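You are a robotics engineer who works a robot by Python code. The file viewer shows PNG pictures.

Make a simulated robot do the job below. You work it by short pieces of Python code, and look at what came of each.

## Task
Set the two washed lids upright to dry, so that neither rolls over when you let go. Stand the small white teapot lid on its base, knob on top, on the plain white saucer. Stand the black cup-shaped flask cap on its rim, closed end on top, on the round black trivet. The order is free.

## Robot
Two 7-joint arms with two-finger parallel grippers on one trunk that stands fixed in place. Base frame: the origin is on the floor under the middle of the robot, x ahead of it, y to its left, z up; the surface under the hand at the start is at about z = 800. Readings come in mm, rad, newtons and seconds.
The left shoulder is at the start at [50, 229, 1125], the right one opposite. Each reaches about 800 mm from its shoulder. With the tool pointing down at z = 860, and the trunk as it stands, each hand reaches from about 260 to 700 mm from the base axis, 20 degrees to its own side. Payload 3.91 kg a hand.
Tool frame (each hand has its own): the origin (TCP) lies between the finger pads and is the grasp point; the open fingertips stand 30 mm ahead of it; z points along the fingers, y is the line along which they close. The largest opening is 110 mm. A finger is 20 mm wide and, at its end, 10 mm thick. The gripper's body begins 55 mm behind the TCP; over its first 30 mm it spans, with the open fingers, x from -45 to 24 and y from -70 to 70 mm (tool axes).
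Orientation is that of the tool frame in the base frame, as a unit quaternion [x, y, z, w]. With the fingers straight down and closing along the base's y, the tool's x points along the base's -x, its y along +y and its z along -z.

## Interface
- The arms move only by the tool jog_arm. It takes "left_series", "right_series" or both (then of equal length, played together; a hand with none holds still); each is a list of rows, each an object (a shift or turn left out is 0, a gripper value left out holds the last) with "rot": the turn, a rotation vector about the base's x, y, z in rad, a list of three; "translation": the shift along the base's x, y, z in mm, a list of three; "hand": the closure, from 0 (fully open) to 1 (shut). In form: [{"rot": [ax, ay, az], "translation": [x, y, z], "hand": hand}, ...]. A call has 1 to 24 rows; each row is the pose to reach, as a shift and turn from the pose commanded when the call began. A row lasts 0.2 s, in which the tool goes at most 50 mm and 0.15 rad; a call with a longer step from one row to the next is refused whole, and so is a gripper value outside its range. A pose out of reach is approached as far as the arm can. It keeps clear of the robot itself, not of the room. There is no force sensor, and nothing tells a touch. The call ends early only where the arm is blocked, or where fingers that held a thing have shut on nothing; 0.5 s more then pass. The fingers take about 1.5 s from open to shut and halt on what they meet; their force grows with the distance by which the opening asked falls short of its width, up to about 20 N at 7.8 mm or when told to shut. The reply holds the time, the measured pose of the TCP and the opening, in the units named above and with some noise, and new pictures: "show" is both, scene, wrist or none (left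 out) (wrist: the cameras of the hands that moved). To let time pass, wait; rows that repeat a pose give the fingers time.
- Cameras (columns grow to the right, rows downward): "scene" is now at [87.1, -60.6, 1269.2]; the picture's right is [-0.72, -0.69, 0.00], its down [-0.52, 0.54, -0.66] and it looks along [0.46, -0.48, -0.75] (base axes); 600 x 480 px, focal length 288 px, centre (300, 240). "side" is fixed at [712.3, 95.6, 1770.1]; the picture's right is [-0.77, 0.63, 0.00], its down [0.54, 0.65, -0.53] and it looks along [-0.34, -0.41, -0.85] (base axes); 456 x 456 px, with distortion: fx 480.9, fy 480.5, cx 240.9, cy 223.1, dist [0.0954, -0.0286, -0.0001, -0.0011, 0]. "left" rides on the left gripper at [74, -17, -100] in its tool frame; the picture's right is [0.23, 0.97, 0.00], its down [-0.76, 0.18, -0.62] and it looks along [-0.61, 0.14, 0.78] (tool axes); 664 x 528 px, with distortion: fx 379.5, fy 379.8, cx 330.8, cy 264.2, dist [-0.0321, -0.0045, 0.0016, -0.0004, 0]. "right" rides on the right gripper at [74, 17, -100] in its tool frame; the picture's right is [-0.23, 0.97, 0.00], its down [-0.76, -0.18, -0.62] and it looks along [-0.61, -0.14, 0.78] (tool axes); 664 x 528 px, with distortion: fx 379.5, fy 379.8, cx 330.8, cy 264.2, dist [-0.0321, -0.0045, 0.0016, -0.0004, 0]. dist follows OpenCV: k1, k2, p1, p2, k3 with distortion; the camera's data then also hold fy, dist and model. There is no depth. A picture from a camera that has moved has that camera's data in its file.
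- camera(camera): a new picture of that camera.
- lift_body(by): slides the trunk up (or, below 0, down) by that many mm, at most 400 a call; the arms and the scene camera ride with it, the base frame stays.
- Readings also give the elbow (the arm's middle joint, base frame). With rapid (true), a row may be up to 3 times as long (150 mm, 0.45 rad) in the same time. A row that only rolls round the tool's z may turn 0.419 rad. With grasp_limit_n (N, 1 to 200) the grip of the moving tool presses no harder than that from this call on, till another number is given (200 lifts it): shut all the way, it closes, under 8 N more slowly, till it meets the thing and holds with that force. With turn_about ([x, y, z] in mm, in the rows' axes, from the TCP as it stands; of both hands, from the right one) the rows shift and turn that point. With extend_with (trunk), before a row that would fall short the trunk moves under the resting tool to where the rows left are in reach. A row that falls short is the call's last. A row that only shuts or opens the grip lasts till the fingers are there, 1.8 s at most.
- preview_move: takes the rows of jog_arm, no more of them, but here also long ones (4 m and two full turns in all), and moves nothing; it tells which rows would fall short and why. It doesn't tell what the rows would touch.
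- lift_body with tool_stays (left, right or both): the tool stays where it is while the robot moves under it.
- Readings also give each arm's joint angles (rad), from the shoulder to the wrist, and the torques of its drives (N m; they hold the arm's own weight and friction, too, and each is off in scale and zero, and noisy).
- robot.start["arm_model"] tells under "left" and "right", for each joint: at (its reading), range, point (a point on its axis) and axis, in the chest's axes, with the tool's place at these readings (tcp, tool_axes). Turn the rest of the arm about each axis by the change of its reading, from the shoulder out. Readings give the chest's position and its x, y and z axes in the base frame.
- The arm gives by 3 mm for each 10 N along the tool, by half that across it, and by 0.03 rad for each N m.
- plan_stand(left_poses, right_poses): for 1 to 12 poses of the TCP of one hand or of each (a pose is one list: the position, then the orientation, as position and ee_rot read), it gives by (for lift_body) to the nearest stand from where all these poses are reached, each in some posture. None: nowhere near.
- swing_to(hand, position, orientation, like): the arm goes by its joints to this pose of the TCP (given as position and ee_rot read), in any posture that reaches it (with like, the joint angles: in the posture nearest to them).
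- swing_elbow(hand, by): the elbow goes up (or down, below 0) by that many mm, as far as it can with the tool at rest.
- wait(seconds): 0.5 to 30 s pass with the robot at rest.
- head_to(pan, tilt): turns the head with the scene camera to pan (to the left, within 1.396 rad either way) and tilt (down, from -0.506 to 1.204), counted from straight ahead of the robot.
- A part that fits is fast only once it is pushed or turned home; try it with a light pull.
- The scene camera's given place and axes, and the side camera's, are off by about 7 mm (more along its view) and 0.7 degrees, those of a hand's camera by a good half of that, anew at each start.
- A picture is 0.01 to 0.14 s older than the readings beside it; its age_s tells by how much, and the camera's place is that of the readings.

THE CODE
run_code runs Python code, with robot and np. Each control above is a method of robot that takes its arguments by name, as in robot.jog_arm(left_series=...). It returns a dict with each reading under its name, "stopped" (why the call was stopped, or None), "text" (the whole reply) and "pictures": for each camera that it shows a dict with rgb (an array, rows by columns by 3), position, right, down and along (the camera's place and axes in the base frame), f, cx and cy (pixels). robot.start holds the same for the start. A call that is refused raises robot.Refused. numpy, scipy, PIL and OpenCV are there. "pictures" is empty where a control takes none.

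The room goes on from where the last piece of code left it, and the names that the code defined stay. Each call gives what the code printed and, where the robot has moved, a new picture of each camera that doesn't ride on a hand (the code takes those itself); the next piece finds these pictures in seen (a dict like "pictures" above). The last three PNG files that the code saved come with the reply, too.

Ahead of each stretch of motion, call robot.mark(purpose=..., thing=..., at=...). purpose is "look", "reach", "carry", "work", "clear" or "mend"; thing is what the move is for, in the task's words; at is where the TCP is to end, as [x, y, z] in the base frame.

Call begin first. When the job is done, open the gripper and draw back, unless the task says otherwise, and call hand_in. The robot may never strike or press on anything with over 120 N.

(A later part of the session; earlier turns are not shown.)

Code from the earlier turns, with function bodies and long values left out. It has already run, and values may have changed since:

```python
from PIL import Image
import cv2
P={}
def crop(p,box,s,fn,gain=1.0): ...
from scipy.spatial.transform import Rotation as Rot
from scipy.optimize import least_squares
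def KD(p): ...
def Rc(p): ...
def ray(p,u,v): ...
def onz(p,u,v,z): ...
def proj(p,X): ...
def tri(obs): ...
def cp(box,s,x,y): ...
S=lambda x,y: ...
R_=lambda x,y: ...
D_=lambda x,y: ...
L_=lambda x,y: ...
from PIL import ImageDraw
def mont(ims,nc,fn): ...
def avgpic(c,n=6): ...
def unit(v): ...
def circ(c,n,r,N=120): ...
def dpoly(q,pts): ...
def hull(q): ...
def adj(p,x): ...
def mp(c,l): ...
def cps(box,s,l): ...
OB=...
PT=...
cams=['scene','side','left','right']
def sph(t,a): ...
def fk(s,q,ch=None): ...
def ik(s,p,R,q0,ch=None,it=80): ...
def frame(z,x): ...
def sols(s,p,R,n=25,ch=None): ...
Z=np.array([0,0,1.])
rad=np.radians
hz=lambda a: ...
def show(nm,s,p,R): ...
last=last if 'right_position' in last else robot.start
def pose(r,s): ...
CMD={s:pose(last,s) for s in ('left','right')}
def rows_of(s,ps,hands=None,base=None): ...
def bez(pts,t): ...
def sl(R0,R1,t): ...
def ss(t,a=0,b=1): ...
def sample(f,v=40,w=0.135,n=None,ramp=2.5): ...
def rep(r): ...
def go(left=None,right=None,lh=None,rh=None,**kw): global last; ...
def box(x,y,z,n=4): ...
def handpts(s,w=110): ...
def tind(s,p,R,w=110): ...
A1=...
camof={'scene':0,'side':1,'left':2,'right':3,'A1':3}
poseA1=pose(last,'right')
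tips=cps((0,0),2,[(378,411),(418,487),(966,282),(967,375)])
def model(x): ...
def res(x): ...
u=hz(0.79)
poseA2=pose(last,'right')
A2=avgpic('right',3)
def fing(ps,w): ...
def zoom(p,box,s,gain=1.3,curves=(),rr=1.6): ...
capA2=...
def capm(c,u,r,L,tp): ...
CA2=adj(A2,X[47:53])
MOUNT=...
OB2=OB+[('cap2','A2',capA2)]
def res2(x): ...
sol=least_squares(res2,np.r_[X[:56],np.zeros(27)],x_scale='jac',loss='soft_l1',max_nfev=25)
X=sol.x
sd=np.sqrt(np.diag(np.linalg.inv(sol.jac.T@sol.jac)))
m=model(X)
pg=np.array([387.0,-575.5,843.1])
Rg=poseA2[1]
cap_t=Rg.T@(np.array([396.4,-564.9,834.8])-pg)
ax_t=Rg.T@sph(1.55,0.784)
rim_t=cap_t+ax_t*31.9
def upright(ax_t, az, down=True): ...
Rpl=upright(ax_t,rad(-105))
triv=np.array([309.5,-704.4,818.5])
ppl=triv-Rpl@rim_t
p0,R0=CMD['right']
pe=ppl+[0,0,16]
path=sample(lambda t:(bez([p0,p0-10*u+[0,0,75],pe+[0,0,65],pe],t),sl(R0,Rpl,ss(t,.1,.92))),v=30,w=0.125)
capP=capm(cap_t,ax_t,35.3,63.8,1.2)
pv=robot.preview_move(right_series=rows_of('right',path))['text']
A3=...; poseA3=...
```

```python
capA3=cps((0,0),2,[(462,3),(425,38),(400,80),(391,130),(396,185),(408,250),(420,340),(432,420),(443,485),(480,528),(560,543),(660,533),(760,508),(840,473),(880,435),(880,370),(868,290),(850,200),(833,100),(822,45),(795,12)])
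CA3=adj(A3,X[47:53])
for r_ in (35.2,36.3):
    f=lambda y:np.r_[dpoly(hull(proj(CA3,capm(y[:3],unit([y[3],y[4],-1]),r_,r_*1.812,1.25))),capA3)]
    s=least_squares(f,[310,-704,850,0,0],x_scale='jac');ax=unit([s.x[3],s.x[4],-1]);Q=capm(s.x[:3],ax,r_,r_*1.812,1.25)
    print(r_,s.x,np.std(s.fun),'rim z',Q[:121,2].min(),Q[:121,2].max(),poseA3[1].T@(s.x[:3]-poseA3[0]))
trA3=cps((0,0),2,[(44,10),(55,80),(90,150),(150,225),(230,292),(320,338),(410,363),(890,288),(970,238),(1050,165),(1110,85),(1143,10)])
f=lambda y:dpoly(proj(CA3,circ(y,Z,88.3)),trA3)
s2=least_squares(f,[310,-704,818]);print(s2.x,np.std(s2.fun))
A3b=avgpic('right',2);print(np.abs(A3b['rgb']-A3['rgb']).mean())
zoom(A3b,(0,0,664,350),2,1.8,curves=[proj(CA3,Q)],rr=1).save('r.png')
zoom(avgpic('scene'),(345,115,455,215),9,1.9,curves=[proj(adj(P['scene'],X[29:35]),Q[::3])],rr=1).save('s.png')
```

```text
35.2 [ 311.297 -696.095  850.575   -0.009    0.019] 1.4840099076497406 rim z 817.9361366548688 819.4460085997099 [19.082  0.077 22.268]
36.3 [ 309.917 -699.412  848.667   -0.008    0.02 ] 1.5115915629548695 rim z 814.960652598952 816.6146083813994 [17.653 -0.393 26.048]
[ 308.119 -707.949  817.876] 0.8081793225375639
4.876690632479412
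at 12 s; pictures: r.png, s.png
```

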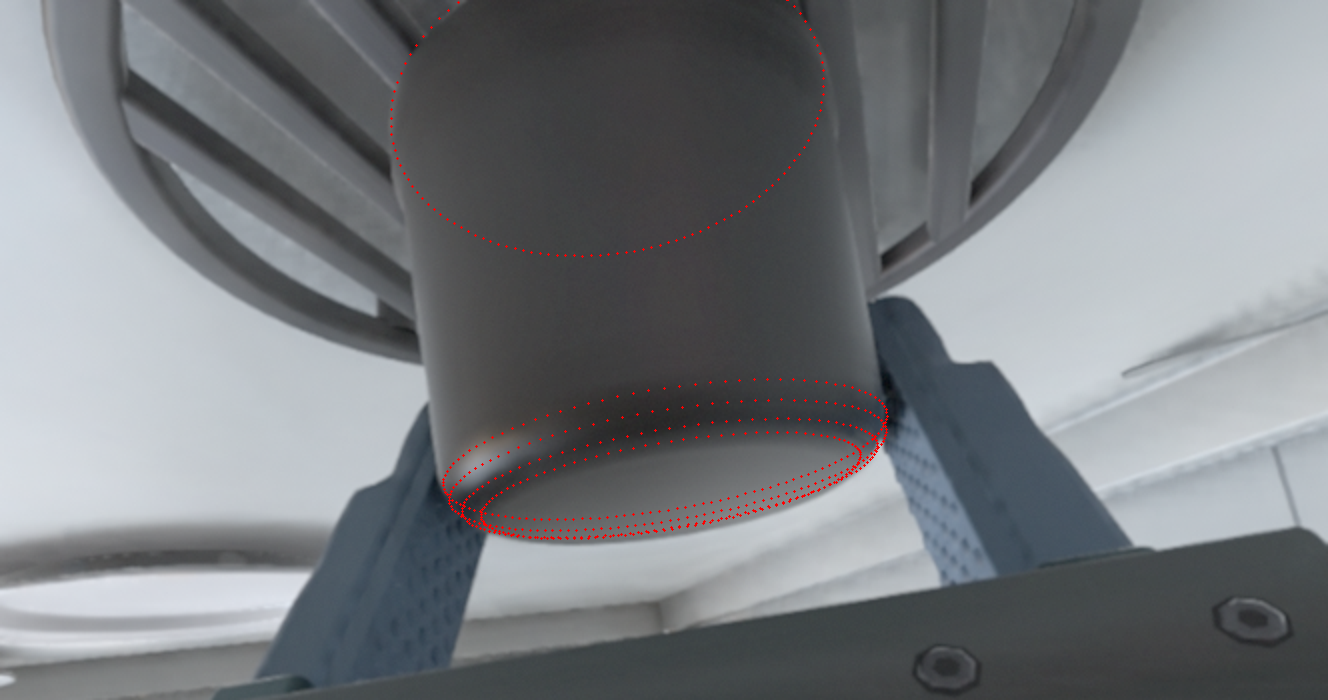

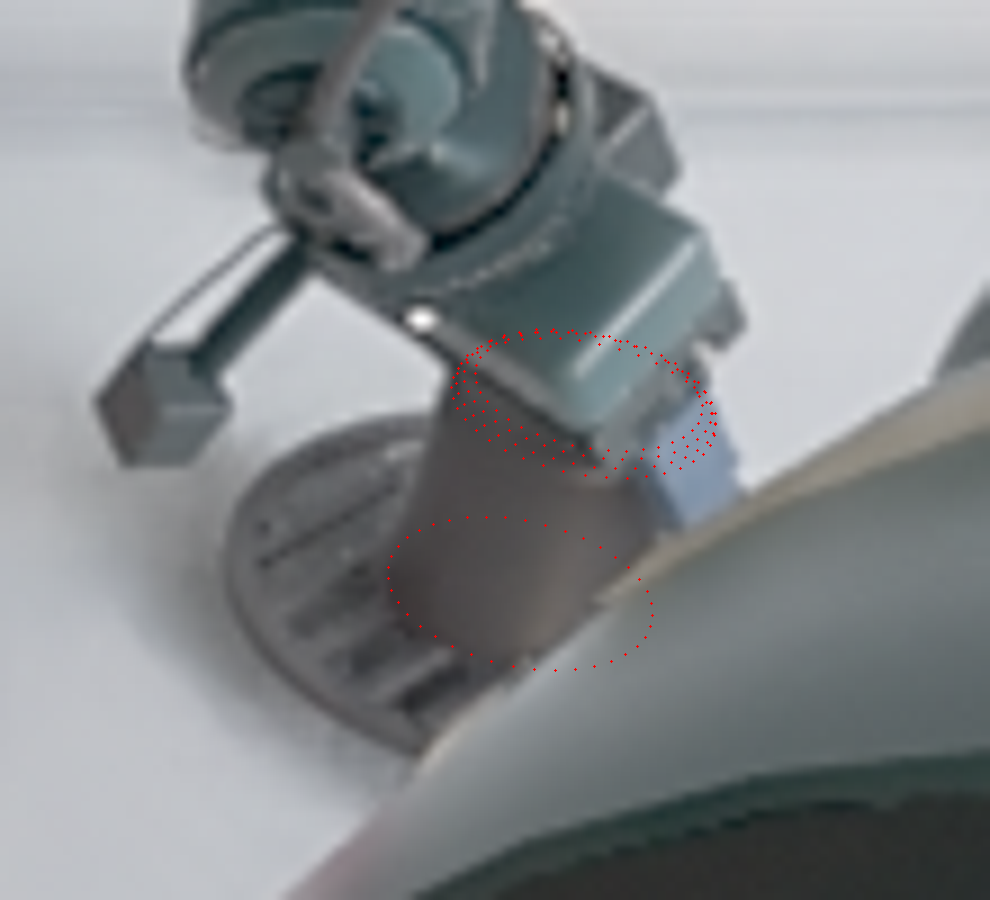

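```python
sc=avgpic('scene');sd_=avgpic('side')
mont([zoom(P['scene'],(285,130,435,215),4,1.8),zoom(sc,(285,130,435,215),4,1.8),zoom(P['side'],(100,95,250,235),4,1.8),zoom(sd_,(100,95,250,235),4,1.8)],2,'m.png')
def shift(a,b,box):
    g=lambda p:np.float32(p['rgb'][box[1]:box[3],box[0]:box[2]].mean(2))
    W=np.eye(2,3,dtype=np.float32);cc,W=cv2.findTransformECC(g(a),g(b),W,cv2.MOTION_TRANSLATION);return round(cc,3),W[:,2]
print('tin',shift(P['scene'],sc,(296,138,330,205)),shift(P['side'],sd_,(130,165,172,228)))
print('triv',shift(P['scene'],sc,(365,172,386,196)),shift(P['side'],sd_,(176,145,204,162)))
print('lid',shift(P['scene'],sc,(247,160,287,200)))
print(last['text'])
```

```text
tin (0.881, array([-0.253, -0.251], dtype=float32)) (0.905, array([-0.151,  0.31 ], dtype=float32))
triv (0.961, array([ 0.179, -0.68 ], dtype=float32)) (0.993, array([ 0.027, -0.132], dtype=float32))
lid (0.912, array([ 0.012, -0.211], dtype=float32))
t: 12.0
left_position: [411.8, -61.5, 1207.2]
left_ee_rot: [0.0, 1.0, 0.001, 0.0]
left_gripper_width: 109.9
left_joint angles: [2.119, -0.03, -1.419, 1.119, -1.11, 1.908, -1.869]
left_joint torques: [13.91, 3.04, 5.24, -2.42, 0.12, -0.01, -0.1]
left_elbow: [311.9, 199.9, 1291.3]
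right_position: [311.5, -695.9, 879.9]
right_ee_rot: [0.741, 0.572, -0.28, 0.211]
right_gripper_width: 71.4
right_joint angles: [-0.731, 2.293, -0.45, 1.534, -1.567, 0.737, -0.935]
right_joint torques: [9.51, 8.45, 1.62, -3.41, -0.42, 0.42, 0.0]
right_elbow: [195.0, -466.8, 1261.3]
right joints allow a turn about the tool's z of: [4.014, -1.92]
trunk travel left (down, up): [-345.0, 158.0]
chest position: [0.5, 0.4, 1125.2]
chest axes: [[1.0, 0.0, 0.0001], [0.0, 1.0, -0.0003], [-0.0001, 0.0003, 1.0]]
head pan, tilt: [-0.808, 0.848]
at 12 s; pictures: m.png
```

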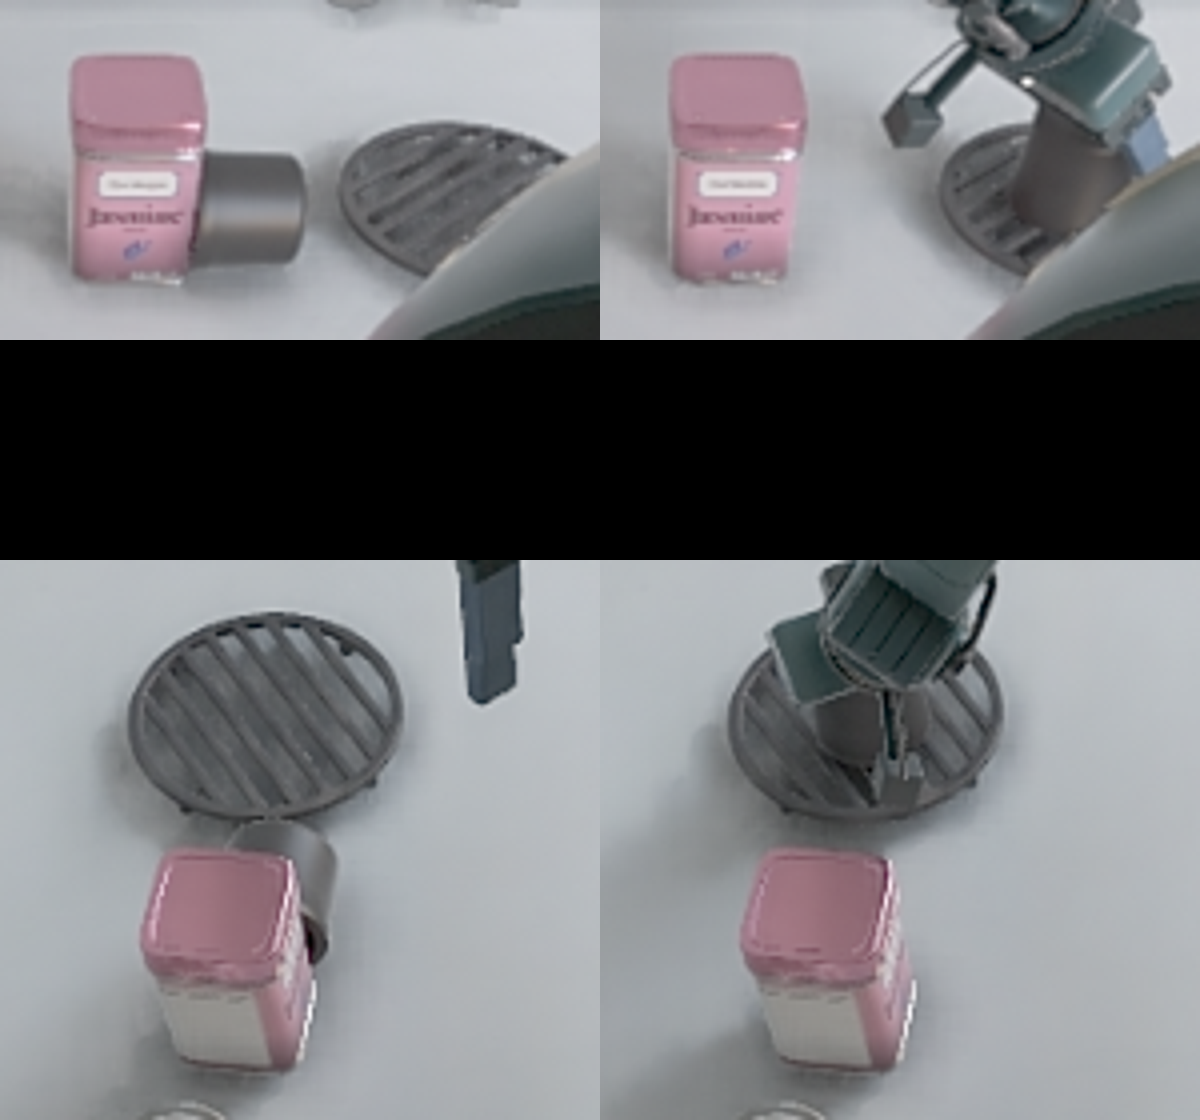

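```python
lidc=np.array([546.2,-439.6,826.6]);h=hz(0.597);ln=rad(12)
dl=np.sin(ln)*h-np.cos(ln)*Z;Rlid=frame(dl,h);gl=lidc-12*dl;prel=gl-70*dl
p0,R0=CMD['right'];p1=p0-[0,0,1.0]
path=sample(lambda t:(bez([p1,p1-90*R0[:,2]+[0,0,90],prel-135*dl,prel],t),sl(R0,Rlid,ss(t,.08,.9))),v=38,w=0.13)
cl=np.array([tind('right',*a) for a in path]);print(len(path),cl[:,0].round())
pv=robot.preview_move(right_series=rows_of('right',path))['text'];print(pv)
if pv=='every row is in reach' and cl[:,0].min()>22:
    robot.mark(purpose='clear',thing='black flask cap',at=[float(a) for a in p1])
    go(right=[(p1,R0),(p1,R0)],rh=[1,0])
    A4=avgpic('right',2)
    robot.mark(purpose='reach',thing='white teapot lid',at=[float(a) for a in gl])
    go(right=path,rh=[0]*len(path))
    A5=avgpic('right',3);poseA5=pose(last,'right')
    mont([zoom(A3,(100,0,564,300),1,1.8),zoom(A4,(100,0,564,300),1,1.8)],2,'m.png')
    zoom(A5,(0,0,664,400),2,1.3,curves=[proj(adj(A5,X[47:53]),m[k]) for k in ('flange','base','knob')],rr=1).save('r.png')
```

```text
16 [26. 28. 31. 53. 83. 80. 70. 60. 54. 53. 49. 40. 40. 52. 45. 39.]
every row is in reach
t 12.8 stopped None chest [0.6, 0.2, 1125.3]
left [ 411.9  -61.8 1207.2] err [0.  0.  0.1] [0. 0. 0.] w 109.9 
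   q [2.119, -0.03, -1.419, 1.119, -1.11, 1.906, -1.869] elbow [311.9, 199.9, 1291.3] 
   tq [13.65, 3.22, 5.32, -2.19, 0.07, -0.03, -0.09]
right [ 311.4 -695.5  879.5] err [-1.14   0.817  0.135] [-0.     0.004 -0.002] w 109.8 
   q [-0.735, 2.292, -0.447, 1.532, -1.569, 0.735, -0.934] elbow [193.0, -468.2, 1258.1] 
   tq [8.73, 8.49, 1.98, -3.44, -0.5, 0.41, 0.03]
t 16.4 stopped None chest [0.6, 0.1, 1125.3]
left [ 411.8  -61.8 1207.2] err [-0.1  0.   0.1] [ 0.    -0.     0.002] w 109.9 
   q [2.119, -0.03, -1.419, 1.119, -1.11, 1.906, -1.869] elbow [311.9, 199.9, 1291.3] 
   tq [13.28, 3.48, 5.23, -2.57, 0.16, -0.04, -0.07]
right [ 531.  -450.6  906.4] err [-1.1   -1.416 -0.408] [ 0.002 -0.004  0.001] w 109.8 
   q [-0.946, 2.314, 0.297, 1.288, -0.698, 0.866, -0.712] elbow [234.1, -454.0, 1235.8] 
   tq [13.35, 5.41, 5.35, -2.91, -0.09, -0.29, 0.09]
at 16 s; pictures: scene, side, m.png, r.png
```

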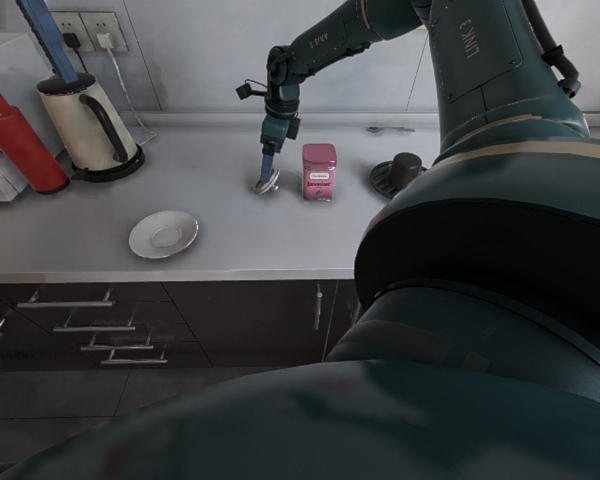

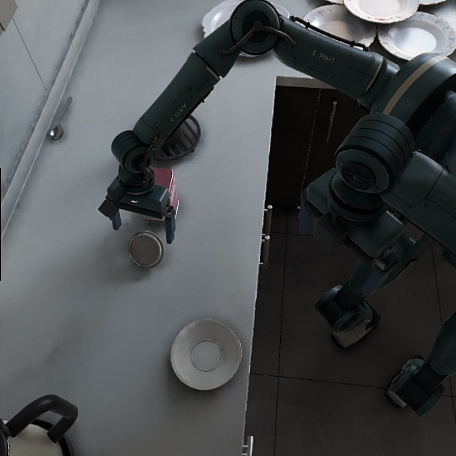

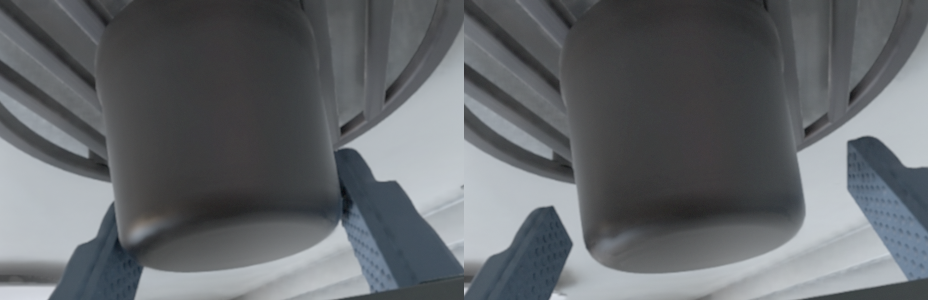

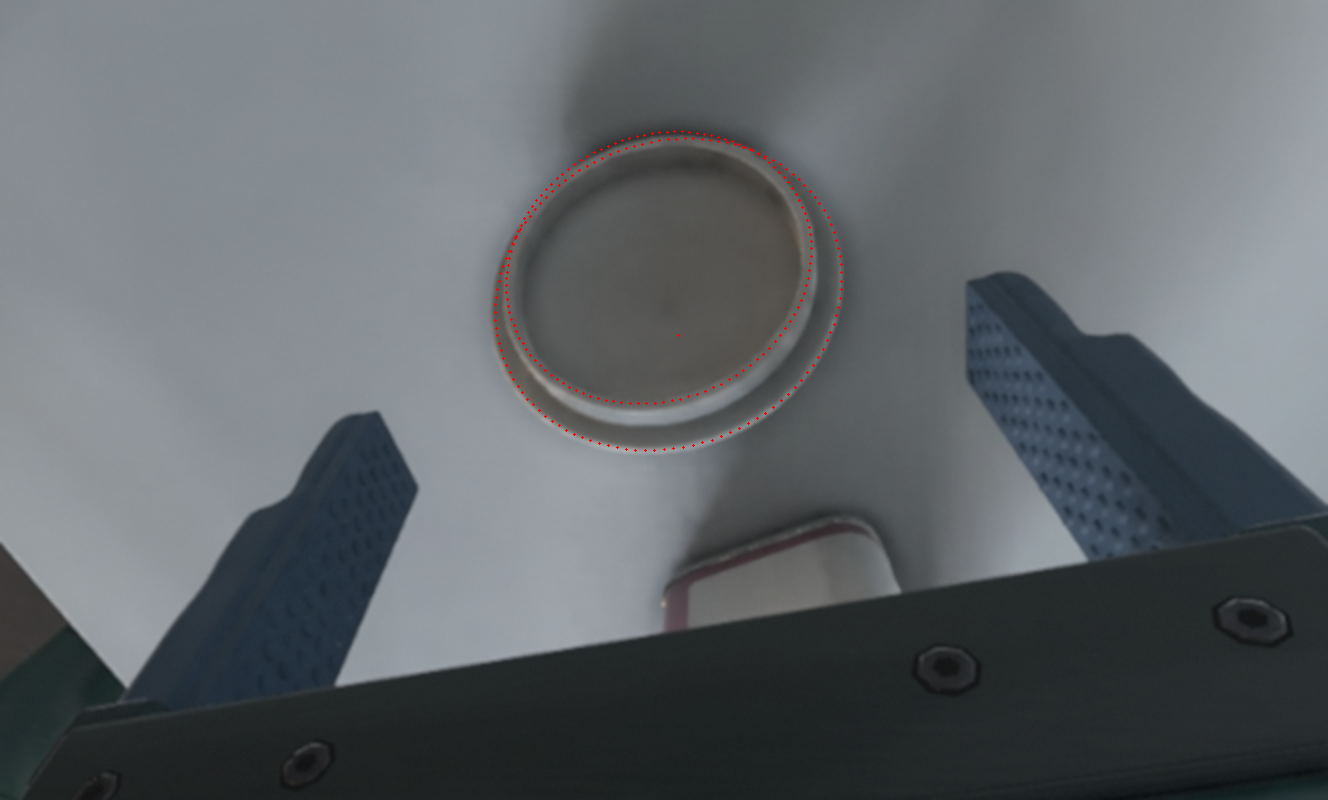

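```python
nl=sph(0.73,0.597)
a_t=Rlid.T@(-nl);c_t=np.array([0,0,12.]);print(a_t)
sauc=np.array([581.2,-172.7,805.5])
lean=rad(25);azl=rad(-37)
RLf=frame(np.sin(lean)*hz(azl)-np.cos(lean)*Z,-hz(azl))
kn_t=np.array([1.5,0,23.5])
pLf=sauc+[0,0,35.3]-RLf@kn_t
def minrot(a,b):
    v=np.cross(a,b);return Rot.from_rotvec(unit(v)*np.arctan2(np.linalg.norm(v),a@b)).as_matrix() if np.linalg.norm(v)>1e-9 else np.eye(3)
def plan_ho(Hc,az,el,start,a_t,c_t):
    RH=frame(np.cos(el)*hz(az)+np.sin(el)*Z,-Z);pH=Hc-RH@c_t
    aH=RH@a_t;RL=minrot(Z,aH)@RLf;pL=Hc+25*aH-RL@kn_t;preL=pL-45*RL[:,2]
    p0,R0=start
    fr=lambda t:(bez([p0,np.array([p0[0],p0[1]+20,980.]),pH+[0,-90,15],pH],t),sl(R0,RH,ss(t,.05,1.0)))
    pr=sample(fr,v=38,w=0.14,ramp=2)
    l0,L0=CMD['left'];n=len(pr)
    pl=[(bez([l0,l0+[30,20,-60],preL-70*RL[:,2],preL],ss(k/n,.25,1)),sl(L0,RL,ss(k/n,.25,.95))) for k in range(1,n+1)]
    return pr,pl,(pL,RL)
for Hc,az,el in [([555,-190,965],60,10),([555,-190,955],70,0),([555,-190,980],60,20)]:
    pr,pl,gL=plan_ho(np.array(Hc,float),rad(az),rad(el),(gl+[0,0,30],Rlid),a_t,c_t)
    print(Hc,az,el,len(pr),np.array([tind('right',*a,85) for a in pr]).min(0))
    sr=[(gl,Rlid)]+pr[::2]+[pr[-1]]*2+[(pr[-1][0]-110*pr[-1][1][:,2],pr[-1][1])]*2
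    slf=[CMD['left']]+pl[::2]+[pl[-1],gL,gL,(pLf,RLf)]
    print(robot.preview_move(right_series=rows_of('right',sr),left_series=rows_of('left',slf))['text'])
    q=np.array(last['right_joint angles'])
    for i,(p,R) in enumerate(pr):
        q,e=ik('right',p,R,q)
        if i%4==0 or i==len(pr)-1: print('  ',q.round(2),round(e,3),fk('right',q)[2][3].round(),R[:,2].round(2))
    q=np.array(last['left_joint angles'])
    for p,R in [gL,(pLf,RLf)]:
        q,e=ik('left',p,R,q);print('  L',q.round(2),round(e,3),fk('left',q)[2][3].round())
```

```text
[-0.807  0.     0.59 ]
[555, -190, 965] 60 10 24 [ 23.235 843.831]
right hand would fall short: row 6, 7, 8, 9, 10, 11, 12, 13, 14, 15, 16, 17 (row 6: joint 1, 2 at its end (1 is at the shoulder); short by 16.0 mm and 0.244 rad; another posture of the arm reaches the last pose; with extend_with the robot looks for a place from which the rows are in reach)
   [-1.06  2.35  0.34  1.24 -0.67  0.82 -0.71] 0.0 [ 255. -444. 1219.] [ 0.17  0.12 -0.98]
   [-1.1   2.43  0.43  0.99 -0.4   1.27 -0.53] 0.0 [ 273. -425. 1219.] [-0.04  0.35 -0.94]
   [-1.15  2.57  0.18  0.69  0.23  1.65 -0.36] 0.198 [ 298. -395. 1214.] [-0.17  0.65 -0.74]
   [-1.15  2.57  0.11  0.69  0.65  1.8  -0.03] 0.352 [ 297. -396. 1213.] [-0.14  0.89 -0.44]
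   [-1.15  2.57  0.06  0.96  1.01  1.72  0.23] 0.3 [ 297. -397. 1213.] [ 0.06  0.99 -0.12]
   [-1.15  2.57  0.07  1.33  1.37  1.54  0.36] 0.184 [ 297. -396. 1213.] [0.35 0.93 0.11]
   [-1.15  2.57  0.17  1.53  1.56  1.4   0.32] 0.187 [ 298. -395. 1214.] [0.49 0.85 0.17]
  L [ 1.56 -0.06 -1.42  0.96 -1.45  1.06 -2.71] 0.0 [ 359.  190. 1124.]
  L [ 1.45 -0.28 -1.74  0.73 -1.73  0.99 -2.69] 0.0 [ 340.  123. 1088.]
[555, -190, 955] 70 0 23 [ 27.437 846.008]
right hand would fall short: row 6, 7, 8, 9, 10, 11, 12, 13, 14, 15, 16, 17 (row 6: joint 1, 2 at its end (1 is at the shoulder); short by 13.0 mm and 0.209 rad; another posture of the arm reaches the last pose; with extend_with the robot looks for a place from which the rows are in reach)
   [-1.06  2.35  0.34  1.24 -0.67  0.82 -0.71] 0.0 [ 255. -444. 1219.] [ 0.17  0.12 -0.98]
   [-1.08  2.45  0.41  1.01 -0.41  1.26 -0.49] 0.0 [ 275. -420. 1223.] [-0.04  0.32 -0.95]
   [-1.15  2.57  0.24  0.7   0.11  1.62 -0.26] 0.176 [ 298. -394. 1214.] [-0.19  0.59 -0.78]
   [-1.15  2.57  0.17  0.68  0.51  1.76  0.1 ] 0.333 [ 298. -395. 1214.] [-0.18  0.83 -0.52]
   [-1.15  2.57  0.11  0.93  0.86  1.66  0.4 ] 0.277 [ 297. -396. 1213.] [-0.    0.97 -0.24]
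   [-1.15  2.57  0.12  1.31  1.21  1.42  0.55] 0.145 [ 297. -396. 1214.] [ 0.28  0.96 -0.03]
   [-1.15  2.57  0.19  1.41  1.29  1.31  0.53] 0.147 [ 298. -395. 1214.] [ 0.34  0.94 -0.  ]
  L [ 1.45  0.06 -1.39  1.13 -1.45  0.87 -2.7 ] 0.0 [ 359.  229. 1090.]
  L [ 1.46 -0.28 -1.75  0.74 -1.73  0.99 -2.69] 0.001 [ 340.  123. 1088.]
[555, -190, 980] 60 20 24 [ 26.232 839.343]
right hand would fall short: row 5, 6, 7, 8, 9, 10, 11, 12, 13, 14, 15, 16, 17 (row 5: joint 1, 2 at its end (1 is at the shoulder); short by 5.0 mm and 0.07 rad; another posture of the arm reaches the last pose; with extend_with the robot looks for a place from which the rows are in reach)
   [-1.06  2.35  0.34  1.24 -0.67  0.82 -0.71] 0.0 [ 255. -444. 1219.] [ 0.17  0.12 -0.98]
   [-1.12  2.44  0.45  0.95 -0.38  1.32 -0.57] 0.0 [ 276. -423. 1214.] [-0.06  0.37 -0.93]
   [-1.15  2.57  0.18  0.59  0.28  1.77 -0.41] 0.305 [ 298. -395. 1214.] [-0.22  0.68 -0.7 ]
   [-1.15  2.57  0.11  0.61  0.73  1.93 -0.06] 0.475 [ 297. -396. 1213.] [-0.19  0.92 -0.35]
   [-1.15  2.57  0.07  0.89  1.1   1.86  0.2 ] 0.427 [ 297. -396. 1213.] [0.01 1.   0.01]
   [-1.15  2.57  0.1   1.29  1.44  1.7   0.33] 0.312 [ 297. -396. 1213.] [0.32 0.91 0.28]
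   [-1.15  2.57  0.2   1.5   1.62  1.58  0.29] 0.315 [ 298. -394. 1214.] [0.47 0.81 0.34]
  L [ 1.65 -0.13 -1.48  0.93 -1.51  1.15 -2.66] 0.0 [ 354.  168. 1152.]
  L [ 1.45 -0.28 -1.74  0.73 -1.74  0.99 -2.69] 0.0 [ 340.  123. 1087.]
at 16 s; pictures: scene, side
```

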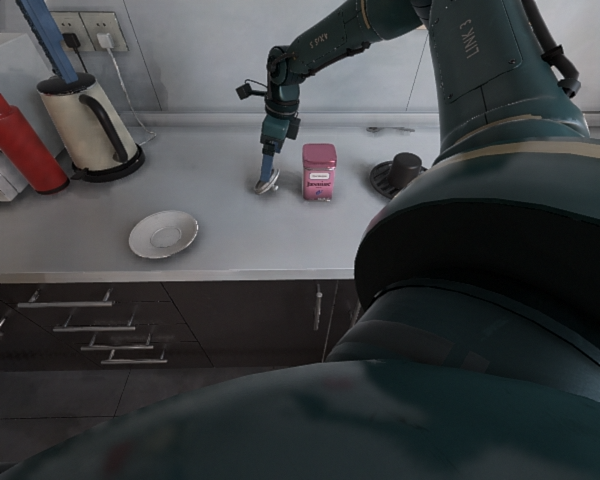

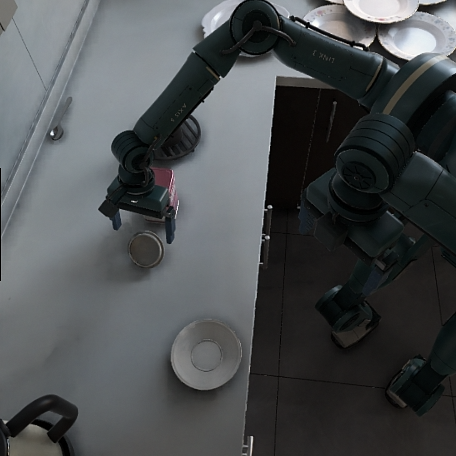

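```python
def plan_ho(Hc,az,el,start,a_t,c_t,wz=1125):
    RH=frame(np.cos(el)*hz(az)+np.sin(el)*Z,-Z);pH=Hc-RH@c_t
    aH=RH@a_t;RL=minrot(Z,aH)@RLf;pL=Hc+25*aH-RL@kn_t;preL=pL-45*RL[:,2]
    p0,R0=start;w0=p0-190*R0[:,2];w1=pH-190*RH[:,2]
    def fr(t):
        R=sl(R0,RH,ss(t,.08,1.0))
        return bez([w0,np.array([w0[0],w0[1]+5,wz]),np.array([w1[0],w1[1]-10,wz-20]),w1],t)+190*R[:,2],R
    pr=sample(fr,v=38,w=0.14,ramp=2)
    l0,L0=CMD['left'];n=len(pr)
    pl=[(bez([l0,preL-50*RL[:,2],preL],ss(k/n,.3,1)),sl(L0,RL,ss(k/n,.3,.95))) for k in range(1,n+1)]
    return pr,pl,(pL,RL)
for Hc,az,el in [([500,-250,1000],70,0),([480,-250,1000],65,5),([470,-270,1000],65,5),([500,-290,1000],60,5),([460,-260,1000],75,0),([520,-230,990],60,0)]:
    pr,pl,gL=plan_ho(np.array(Hc,float),rad(az),rad(el),(gl+[0,0,30],Rlid),a_t,c_t)
    print(Hc,az,el,len(pr),np.array([tind('right',*a,85) for a in pr])[:,0].round())
    sr=[(gl,Rlid)]+pr[::2]+[pr[-1]]*2+[(pr[-1][0]-110*pr[-1][1][:,2],pr[-1][1])]*2
    slf=[CMD['left']]+pl[::2]+[pl[-1],gL,gL,(pLf,RLf)]
    print(robot.preview_move(right_series=rows_of('right',sr),left_series=rows_of('left',slf))['text'])
    q=np.array(last['right_joint angles'])
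    for i,(p,R) in enumerate(pr):
        q,e=ik('right',p,R,q)
        if i%8==7 or i==len(pr)-1: print('  ',q.round(2),round(e,3),fk('right',q)[2][3].round(),p.round())
    q=np.array(last['left_joint angles'])
    for p,R in [gL]:
        q,e=ik('left',p,R,q);print('  L',q.round(2),round(e,3),fk('left',q)[2][3].round())
```

```text
[500, -250, 1000] 70 0 23 [26. 32. 26. 27. 29. 32. 36. 42. 50. 60. 71. 79. 78. 71. 65. 63. 66. 71. 78. 80. 70. 47. 38.]
every row is in reach
   [-0.86  2.29  0.26  1.43 -0.31  1.23 -0.17] 0.0 [ 220. -460. 1246.] [ 447. -354.  938.]
   [-0.83  2.18  0.27  1.57  0.3   1.29  0.48] 0.0 [ 198. -479. 1235.] [ 440. -268. 1017.]
   [-1.04  2.13  0.36  1.61  0.8   1.11  0.73] 0.0 [ 207. -488. 1195.] [ 496. -261. 1000.]
  L [ 1.56 -0.04 -1.43  1.22 -1.54  0.85 -2.42] 0.0 [ 360.  197. 1124.]
[480, -250, 1000] 65 5 23 [26. 30. 25. 26. 27. 30. 38. 48. 58. 70. 81. 81. 74. 69. 69. 73. 81. 87. 88. 79. 58. 30. 21.]
every row is in reach
   [-0.81  2.25  0.25  1.51 -0.3   1.21 -0.17] 0.0 [ 207. -468. 1247.] [ 433. -343.  942.]
   [-0.75  2.1   0.25  1.69  0.32  1.22  0.46] 0.0 [ 174. -495. 1229.] [ 423. -258. 1027.]
   [-1.04  2.02  0.36  1.74  0.86  1.05  0.6 ] 0.0 [ 181. -505. 1181.] [ 475. -261.  999.]
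  L [ 1.61 -0.08 -1.45  1.23 -1.53  0.95 -2.37] 0.001 [ 358.  186. 1140.]
[470, -270, 1000] 65 5 23 [26. 30. 25. 26. 27. 29. 34. 42. 52. 65. 74. 72. 65. 60. 59. 63. 70. 74. 73. 72. 57. 28. 18.]
every row is in reach
   [-0.8   2.23  0.24  1.5  -0.31  1.22 -0.18] 0.0 [ 203. -471. 1246.] [ 429. -351.  942.]
   [-0.71  2.07  0.2   1.69  0.3   1.26  0.46] 0.0 [ 164. -500. 1227.] [ 415. -273. 1027.]
   [-0.97  1.98  0.29  1.73  0.82  1.09  0.63] 0.001 [ 167. -511. 1181.] [ 465. -281.  999.]
  L [ 1.62 -0.13 -1.46  1.19 -1.54  0.93 -2.34] 0.001 [ 355.  169. 1143.]
[500, -290, 1000] 60 5 24 [26. 30. 25. 25. 26. 29. 34. 40. 47. 57. 68. 75. 73. 65. 58. 55. 56. 60. 63. 62. 58. 55. 27. 18.]
every row is in reach
   [-0.83  2.23  0.27  1.46 -0.31  1.22 -0.21] 0.0 [ 207. -470. 1242.] [ 443. -356.  941.]
   [-0.76  2.08  0.25  1.61  0.28  1.26  0.42] 0.0 [ 172. -497. 1224.] [ 435. -284. 1025.]
   [-1.04  1.99  0.36  1.65  0.87  1.07  0.64] 0.0 [ 174. -509. 1176.] [ 494. -300.  999.]
  L [ 1.61 -0.29 -1.4   0.85 -1.43  1.02 -2.57] 0.0 [ 342.  121. 1141.]
[460, -260, 1000] 75 0 22 [26. 31. 26. 28. 26. 25. 33. 36. 46. 60. 67. 65. 59. 54. 53. 57. 64. 68. 68. 68. 46. 36.]
every row is in reach
   [-0.82  2.27  0.22  1.47 -0.32  1.26 -0.16] 0.0 [ 211. -464. 1250.] [ 430. -360.  940.]
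   [-0.74  2.15  0.18  1.63  0.29  1.34  0.52] 0.0 [ 182. -487. 1239.] [ 414. -278. 1020.]
   [-0.94  2.09  0.24  1.66  0.71  1.19  0.74] 0.001 [ 189. -496. 1202.] [ 457. -272. 1000.]
  L [ 1.6  -0.01 -1.51  1.42 -1.7   0.77 -2.16] 0.0 [ 360.  206. 1137.]
[520, -230, 990] 60 0 24 [ 26.  32.  27.  26.  27.  31.  41.  53.  64.  73.  83.  92.  93.  86.  82.  82.  86.  92. 100.  97.  87.  70.  46.  40.]
every row is in reach
   [-0.85  2.28  0.29  1.48 -0.3   1.15 -0.16] 0.0 [ 218. -461. 1247.] [ 454. -337.  938.]
   [-0.83  2.16  0.33  1.65  0.3   1.11  0.45] 0.0 [ 194. -483. 1231.] [ 452. -245. 1014.]
   [-1.13  2.08  0.51  1.71  0.93  0.86  0.59] 0.0 [ 201. -495. 1177.] [ 514. -240.  990.]
  L [ 1.53 -0.07 -1.36  1.04 -1.4   0.99 -2.62] 0.0 [ 358.  188. 1116.]
at 16 s; pictures: scene, side
```

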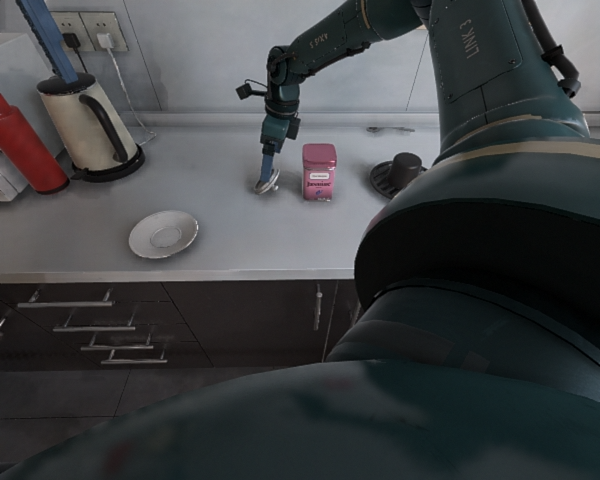

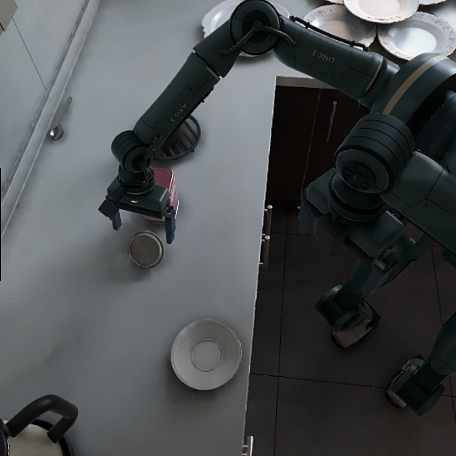

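```python
gl=lidc-11*dl+[0.6,0.4,0]
p0,R0=CMD['right']
path=sample(lambda t:(bez([p0,gl],t),Rlid),v=20);n=len(path)
go(right=path+[path[-1]],rh=list(np.linspace(0,0.08,n))+[1])
A6=avgpic('right',3);poseA6=pose(last,'right')
zoom(A6,(130,30,560,340),3,1.5,curves=[proj(adj(A6,X[47:53]),m[k]) for k in ('flange','base','knob')],rr=1).save('r.png')
```

```text
t 19.3 stopped None chest [0.6, 0.2, 1125.6]
left [ 411.9  -61.8 1207.1] err [0. 0. 0.] [0. 0. 0.] w 109.9 
   q [2.119, -0.03, -1.419, 1.121, -1.11, 1.906, -1.868] elbow [311.9, 199.9, 1291.3] 
   tq [13.61, 3.16, 5.28, -2.05, 0.15, -0.05, -0.09]
right [ 545.5 -439.9  838. ] err [0.591 0.586 0.64 ] [-0.005 -0.004  0.001] w 83.9 
   q [-1.157, 2.4, 0.302, 1.192, -0.565, 0.73, -0.785] elbow [270.3, -432.0, 1204.1] 
   tq [14.23, 3.29, 4.33, -3.61, -0.03, -0.17, 0.08]
at 19 s; pictures: scene, side, r.png
```

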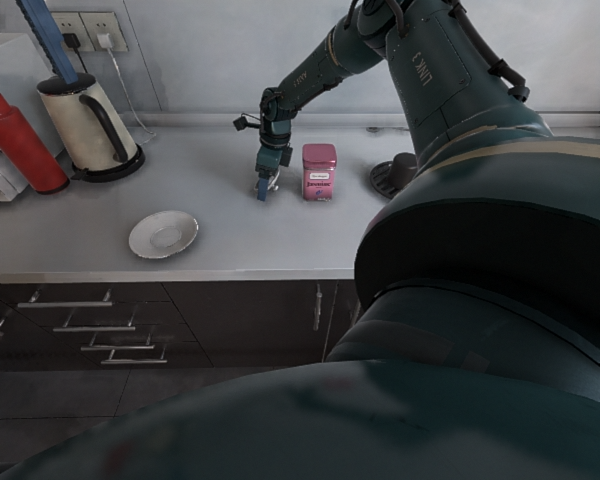

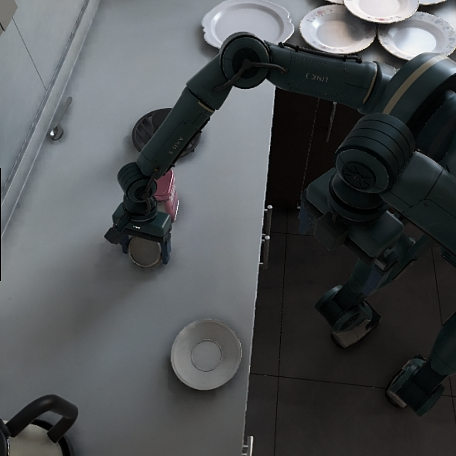

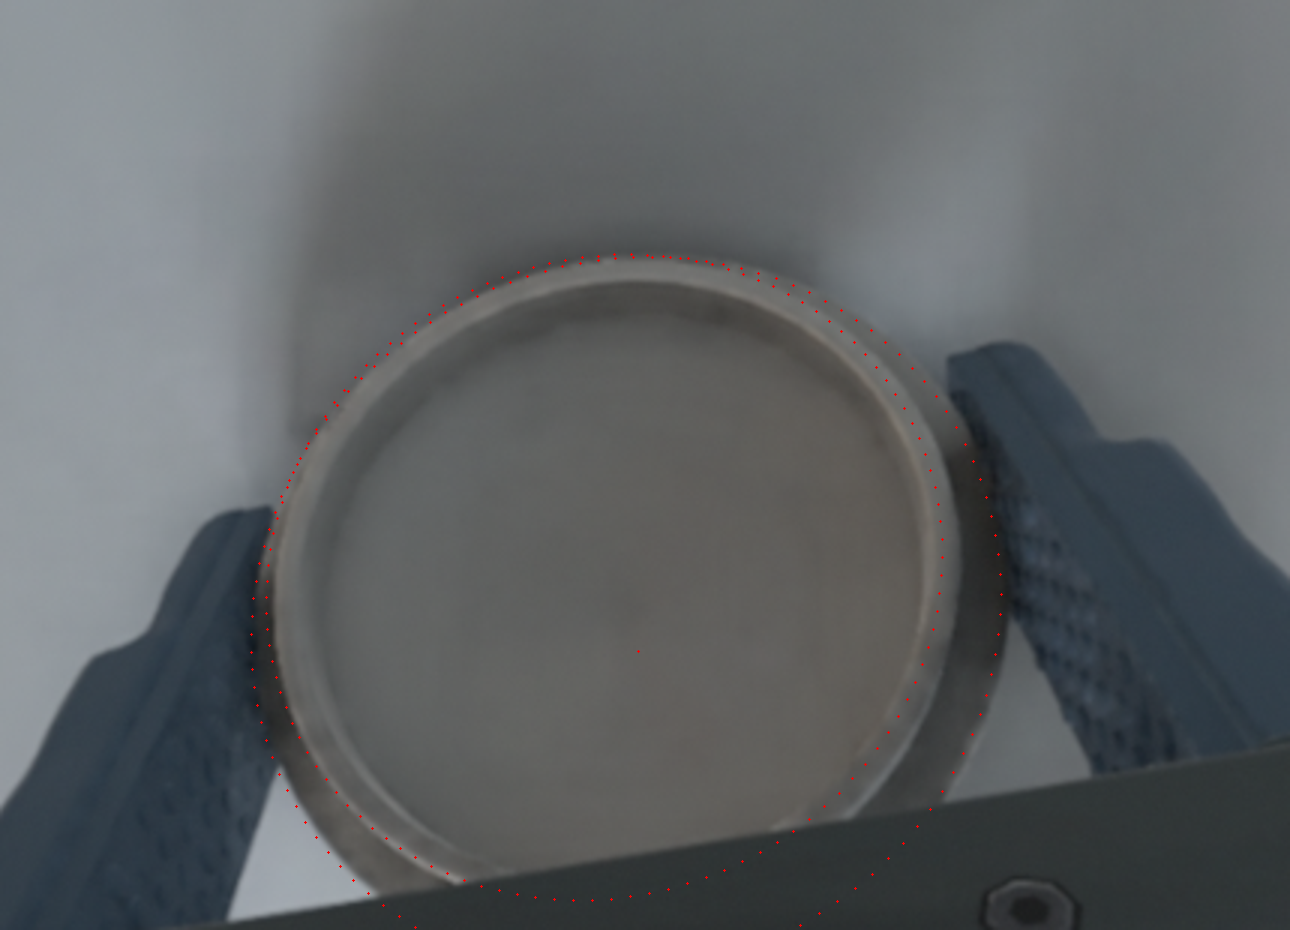

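```python
Hc=np.array([510,-240,1000.])
robot.mark(purpose='carry',thing='white teapot lid',at=[505.,-250.,1000.])
p0,R0=CMD['right']
path=sample(lambda t:(p0+t*np.array([0,0,40.]),R0),v=20,ramp=2)
go(right=path,rh=[1]*len(path))
A7=avgpic('right',3);poseA7=pose(last,'right')
mont([zoom(A6,(180,80,500,340),2,1.5),zoom(A7,(180,80,500,340),2,1.5)],2,'m.png')
print(shift(A6,A7,(280,120,440,200)))
zoom(avgpic('scene',3),(225,120,315,210),8,1.5).save('s.png')
```

```text
t 20.7 stopped None chest [0.6, 0.2, 1125.6]
left [ 411.9  -61.8 1207.1] err [0. 0. 0.] [0. 0. 0.] w 109.9 
   q [2.119, -0.03, -1.419, 1.121, -1.11, 1.906, -1.868] elbow [311.9, 199.9, 1291.3] 
   tq [13.28, 3.33, 5.05, -2.61, 0.12, -0.05, -0.07]
right [ 544.6 -440.1  879. ] err [-0.309  0.386  1.64 ] [0.002 0.002 0.002] w 83.9 
   q [-1.042, 2.391, 0.271, 1.23, -0.578, 0.799, -0.764] elbow [259.5, -435.3, 1224.6] 
   tq [14.23, 4.28, 4.45, -3.62, 0.04, -0.14, 0.08]
(0.738, array([0.936, 0.722], dtype=float32))
at 21 s; pictures: scene, side, m.png, s.png
```

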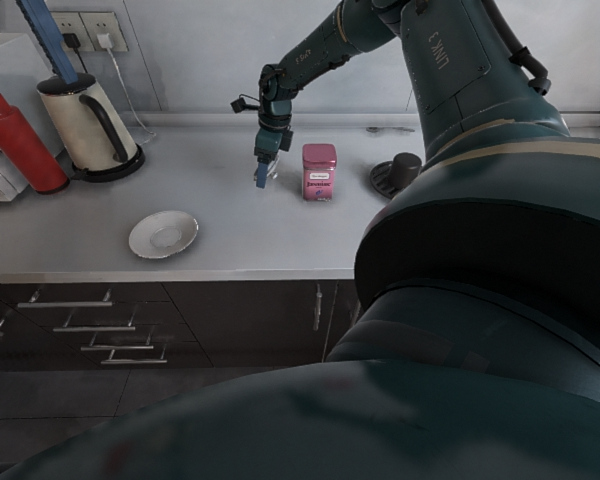

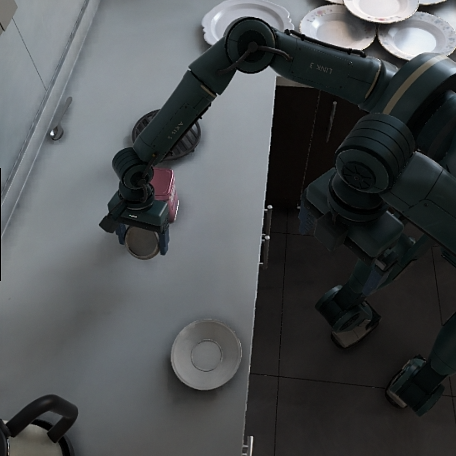

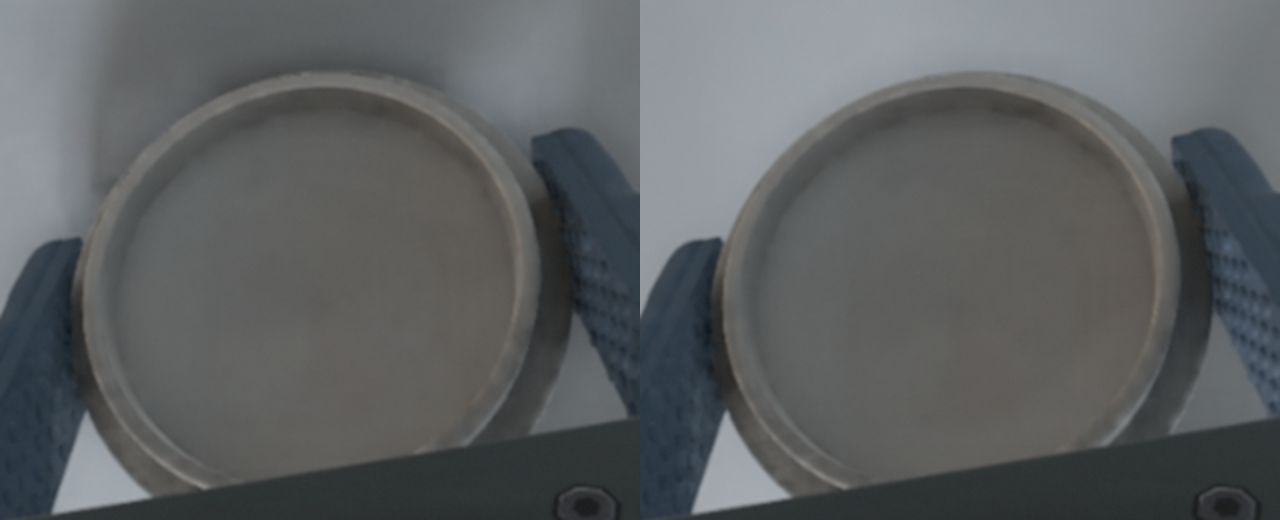

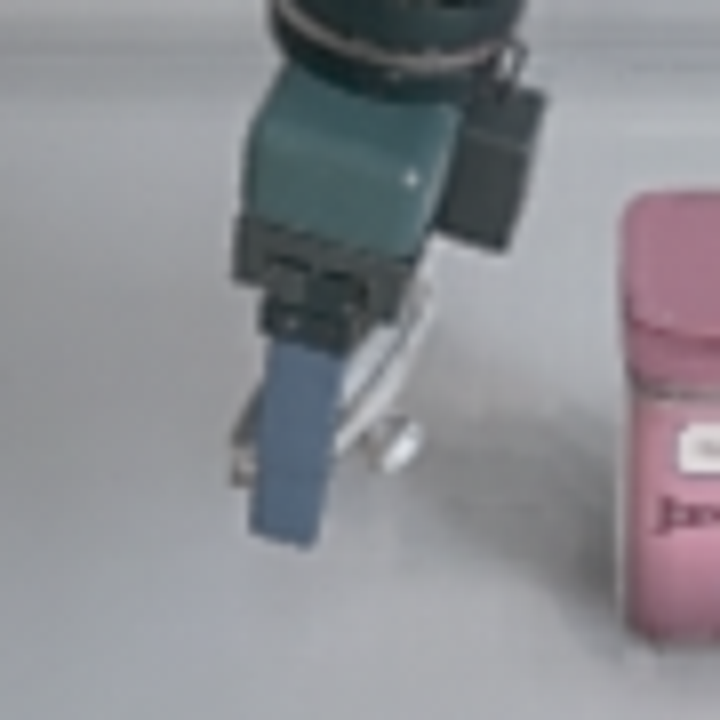

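```python
c_t=np.array([0,0,11.])
lidP=np.vstack([circ(c_t,a_t,43,16),c_t+33*a_t])
def tind2(Q):
    Q=Q-[452,-522,0];a=hz(0.77);b=np.cross(Z,a)
    d=np.c_[np.abs(Q@a)-36,np.abs(Q@b)-36,Q[:,2]-914];return np.linalg.norm(np.maximum(d,0),axis=1).min()
from scipy.spatial.distance import cdist
az=rad(63);RH=frame(hz(az),-Z);pH=Hc-RH@c_t
aH=RH@a_t;RL=minrot(Z,aH)@RLf;pL=Hc+25*aH-RL@kn_t;preL=pL-45*RL[:,2]
p0,R0=CMD['right'];w0=p0-190*R0[:,2];w1=pH-190*RH[:,2]
def fr(t):
    R=sl(R0,RH,ss(t,.1,1.0))
    return bez([w0,np.array([w0[0],w0[1]+15,1150]),np.array([w1[0]+30,w1[1]-5,1120]),w1],t)+190*R[:,2],R
pr=sample(fr,v=38,w=0.14,ramp=2,n=24);n=len(pr);l0,L0=CMD['left']
pl=[(bez([l0,preL-60*RL[:,2],preL],ss(k/n,.35,1)),sl(L0,RL,ss(k/n,.35,.97))) for k in range(1,n+1)]
lh=[0.58*ss(k/n,.4,.9) for k in range(1,n+1)]
ok=True
for (p,R),(q,L),hh in zip(pr,pl,lh):
    Qr=np.vstack([handpts('right',85),lidP])@R.T+p;Ql=handpts('left',110*(1-hh))@L.T+q
    a,b=tind2(Qr),cdist(Qr,Ql).min();print(p.round(),q.round(),round(a),round(b));ok&=(a>20 and b>25)
pv=robot.preview_move(right_series=rows_of('right',pr),left_series=rows_of('left',pl))['text'];print(pv,ok)
if ok and pv=='every row is in reach':
    go(right=pr,left=pl,rh=[1]*n,lh=lh)
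    A8=avgpic('right',3);L1=avgpic('left',3);S1=avgpic('scene',3);D1=avgpic('side',3);r1=last
    mont([zoom(A7,(180,80,500,340),2,1.5),zoom(A8,(180,80,500,340),2,1.5)],2,'m.png')
    zoom(L1,(0,0,664,400),2,1.3).save('l.png')
```

```text
[ 545. -439.  886.] [ 412.  -62. 1207.] 31 291
[ 537. -430.  910.] [ 412.  -62. 1207.] 47 279
[ 520. -415.  920.] [ 412.  -62. 1207.] 45 276
[ 505. -400.  926.] [ 412.  -62. 1207.] 45 277
[ 491. -386.  932.] [ 412.  -62. 1207.] 45 267
[ 479. -371.  938.] [ 412.  -62. 1207.] 47 255
[ 469. -355.  945.] [ 412.  -62. 1207.] 55 242
[ 461. -340.  953.] [ 412.  -62. 1207.] 65 227
[ 454. -326.  962.] [ 413.  -62. 1206.] 75 210
[ 449. -312.  971.] [ 417.  -66. 1201.] 83 190
[ 446. -299.  981.] [ 425.  -72. 1193.] 92 169
[ 445. -286.  990.] [ 435.  -81. 1182.] 102 148
[ 445. -275. 1000.] [ 447.  -91. 1169.] 106 129
[ 448. -265. 1010.] [ 459. -102. 1154.] 100 113
[ 452. -257. 1019.] [ 471. -114. 1140.] 94 91
[ 457. -251. 1027.] [ 481. -125. 1126.] 90 70
[ 464. -246. 1033.] [ 490. -136. 1113.] 90 53
[ 471. -242. 1039.] [ 498. -146. 1101.] 93 41
[ 480. -241. 1042.] [ 503. -155. 1091.] 98 23
[ 488. -241. 1042.] [ 507. -163. 1083.] 103 10
[ 497. -243. 1039.] [ 509. -169. 1076.] 95 8
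[ 505. -247. 1029.] [ 510. -174. 1072.] 77 15
[ 507. -250. 1009.] [ 511. -177. 1069.] 51 33
[ 505. -250. 1000.] [ 511. -178. 1068.] 42 39
every row is in reach False
at 21 s; pictures: scene, side
```

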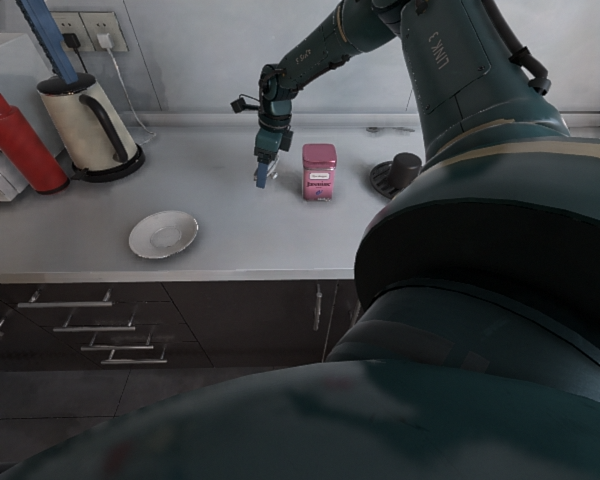

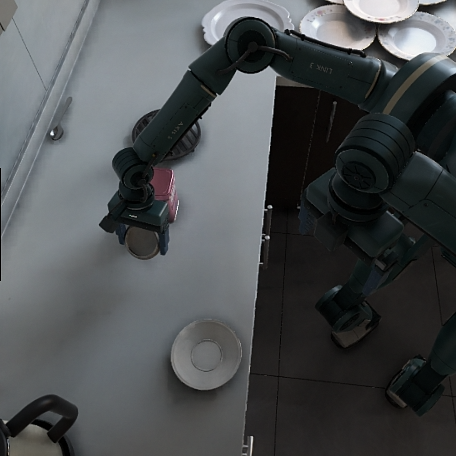

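```python
def fr(t):
    s=np.clip((t-.03)/.97,0,1);s=s*s/(s+.08)*1.08
    return bez([p0,p0+[-10,25,75],np.array([440,-320,980.]),np.array([470,-265,1000.]),pH],t),sl(R0,RH,s)
pr=sample(fr,v=38,w=0.14,ramp=2,n=24)
ok=True
for (p,R),(q,L),hh in zip(pr,pl,lh):
    Qr=np.vstack([handpts('right',85),lidP])@R.T+p;Ql=handpts('left',110*(1-hh))@L.T+q
    a,b=tind2(Qr),cdist(Qr,Ql).min();print(p.round(),round(a),round(b),end=' | ');ok&=(a>20 and b>25)
pv=robot.preview_move(right_series=rows_of('right',pr),left_series=rows_of('left',pl))['text'];print(pv,ok)
if ok and pv=='every row is in reach':
    go(right=pr,left=pl,rh=[1]*n,lh=lh)
    A8=avgpic('right',3);L1=avgpic('left',3);S1=avgpic('scene',3);D1=avgpic('side',3);r1=last
    mont([zoom(A7,(180,80,500,340),2,1.5),zoom(A8,(180,80,500,340),2,1.5)],2,'m.png')
    zoom(L1,(0,0,664,400),2,1.3).save('l.png')
```

```text
[ 543. -437.  886.] 31 289 | [ 538. -428.  902.] 39 286 | [ 531. -418.  915.] 41 291 | [ 524. -409.  926.] 45 293 | [ 517. -398.  935.] 49 284 | [ 510. -388.  943.] 52 273 | [ 503. -377.  950.] 55 262 | [ 497. -366.  956.] 59 250 | [ 491. -355.  962.] 63 239 | [ 486. -345.  968.] 67 225 | [ 482. -334.  973.] 70 209 | [ 479. -324.  977.] 71 192 | [ 477. -314.  981.] 72 176 | [ 476. -304.  985.] 75 161 | [ 475. -296.  988.] 67 140 | [ 476. -287.  991.] 58 122 | [ 478. -280.  993.] 51 107 | [ 481. -273.  995.] 52 92 | [ 484. -267.  997.] 57 74 | [ 489. -261.  998.] 57 58 | [ 494. -257.  999.] 54 46 | [ 499. -253. 1000.] 49 41 | [ 504. -250. 1000.] 44 39 | [ 505. -250. 1000.] 42 39 | every row is in reach True
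t 26.0 stopped None chest [0.7, 0.2, 1125.5]
left [ 510.5 -179.2 1065.3] err [-0.551 -1.112 -2.679] [-0.005 -0.002  0.   ] w 46.8 
   q [1.616, 0.044, -1.395, 1.218, -1.367, 0.967, -2.519] elbow [360.0, 224.9, 1143.0] 
   tq [15.92, -0.08, 7.17, 0.51, 0.29, -0.66, -0.01]
right [ 504.6 -250.3  999.3] err [-0.406 -0.499 -0.7  ] [-0.002  0.004  0.002] w 83.9 
   q [-1.037, 2.098, 0.396, 1.693, 0.895, 0.951, 0.642] elbow [199.9, -493.0, 1190.8] 
   tq [11.78, 4.31, 6.46, -1.28, 0.35, 0.97, 0.13]
at 26 s; pictures: scene, side, m.png, l.png
```

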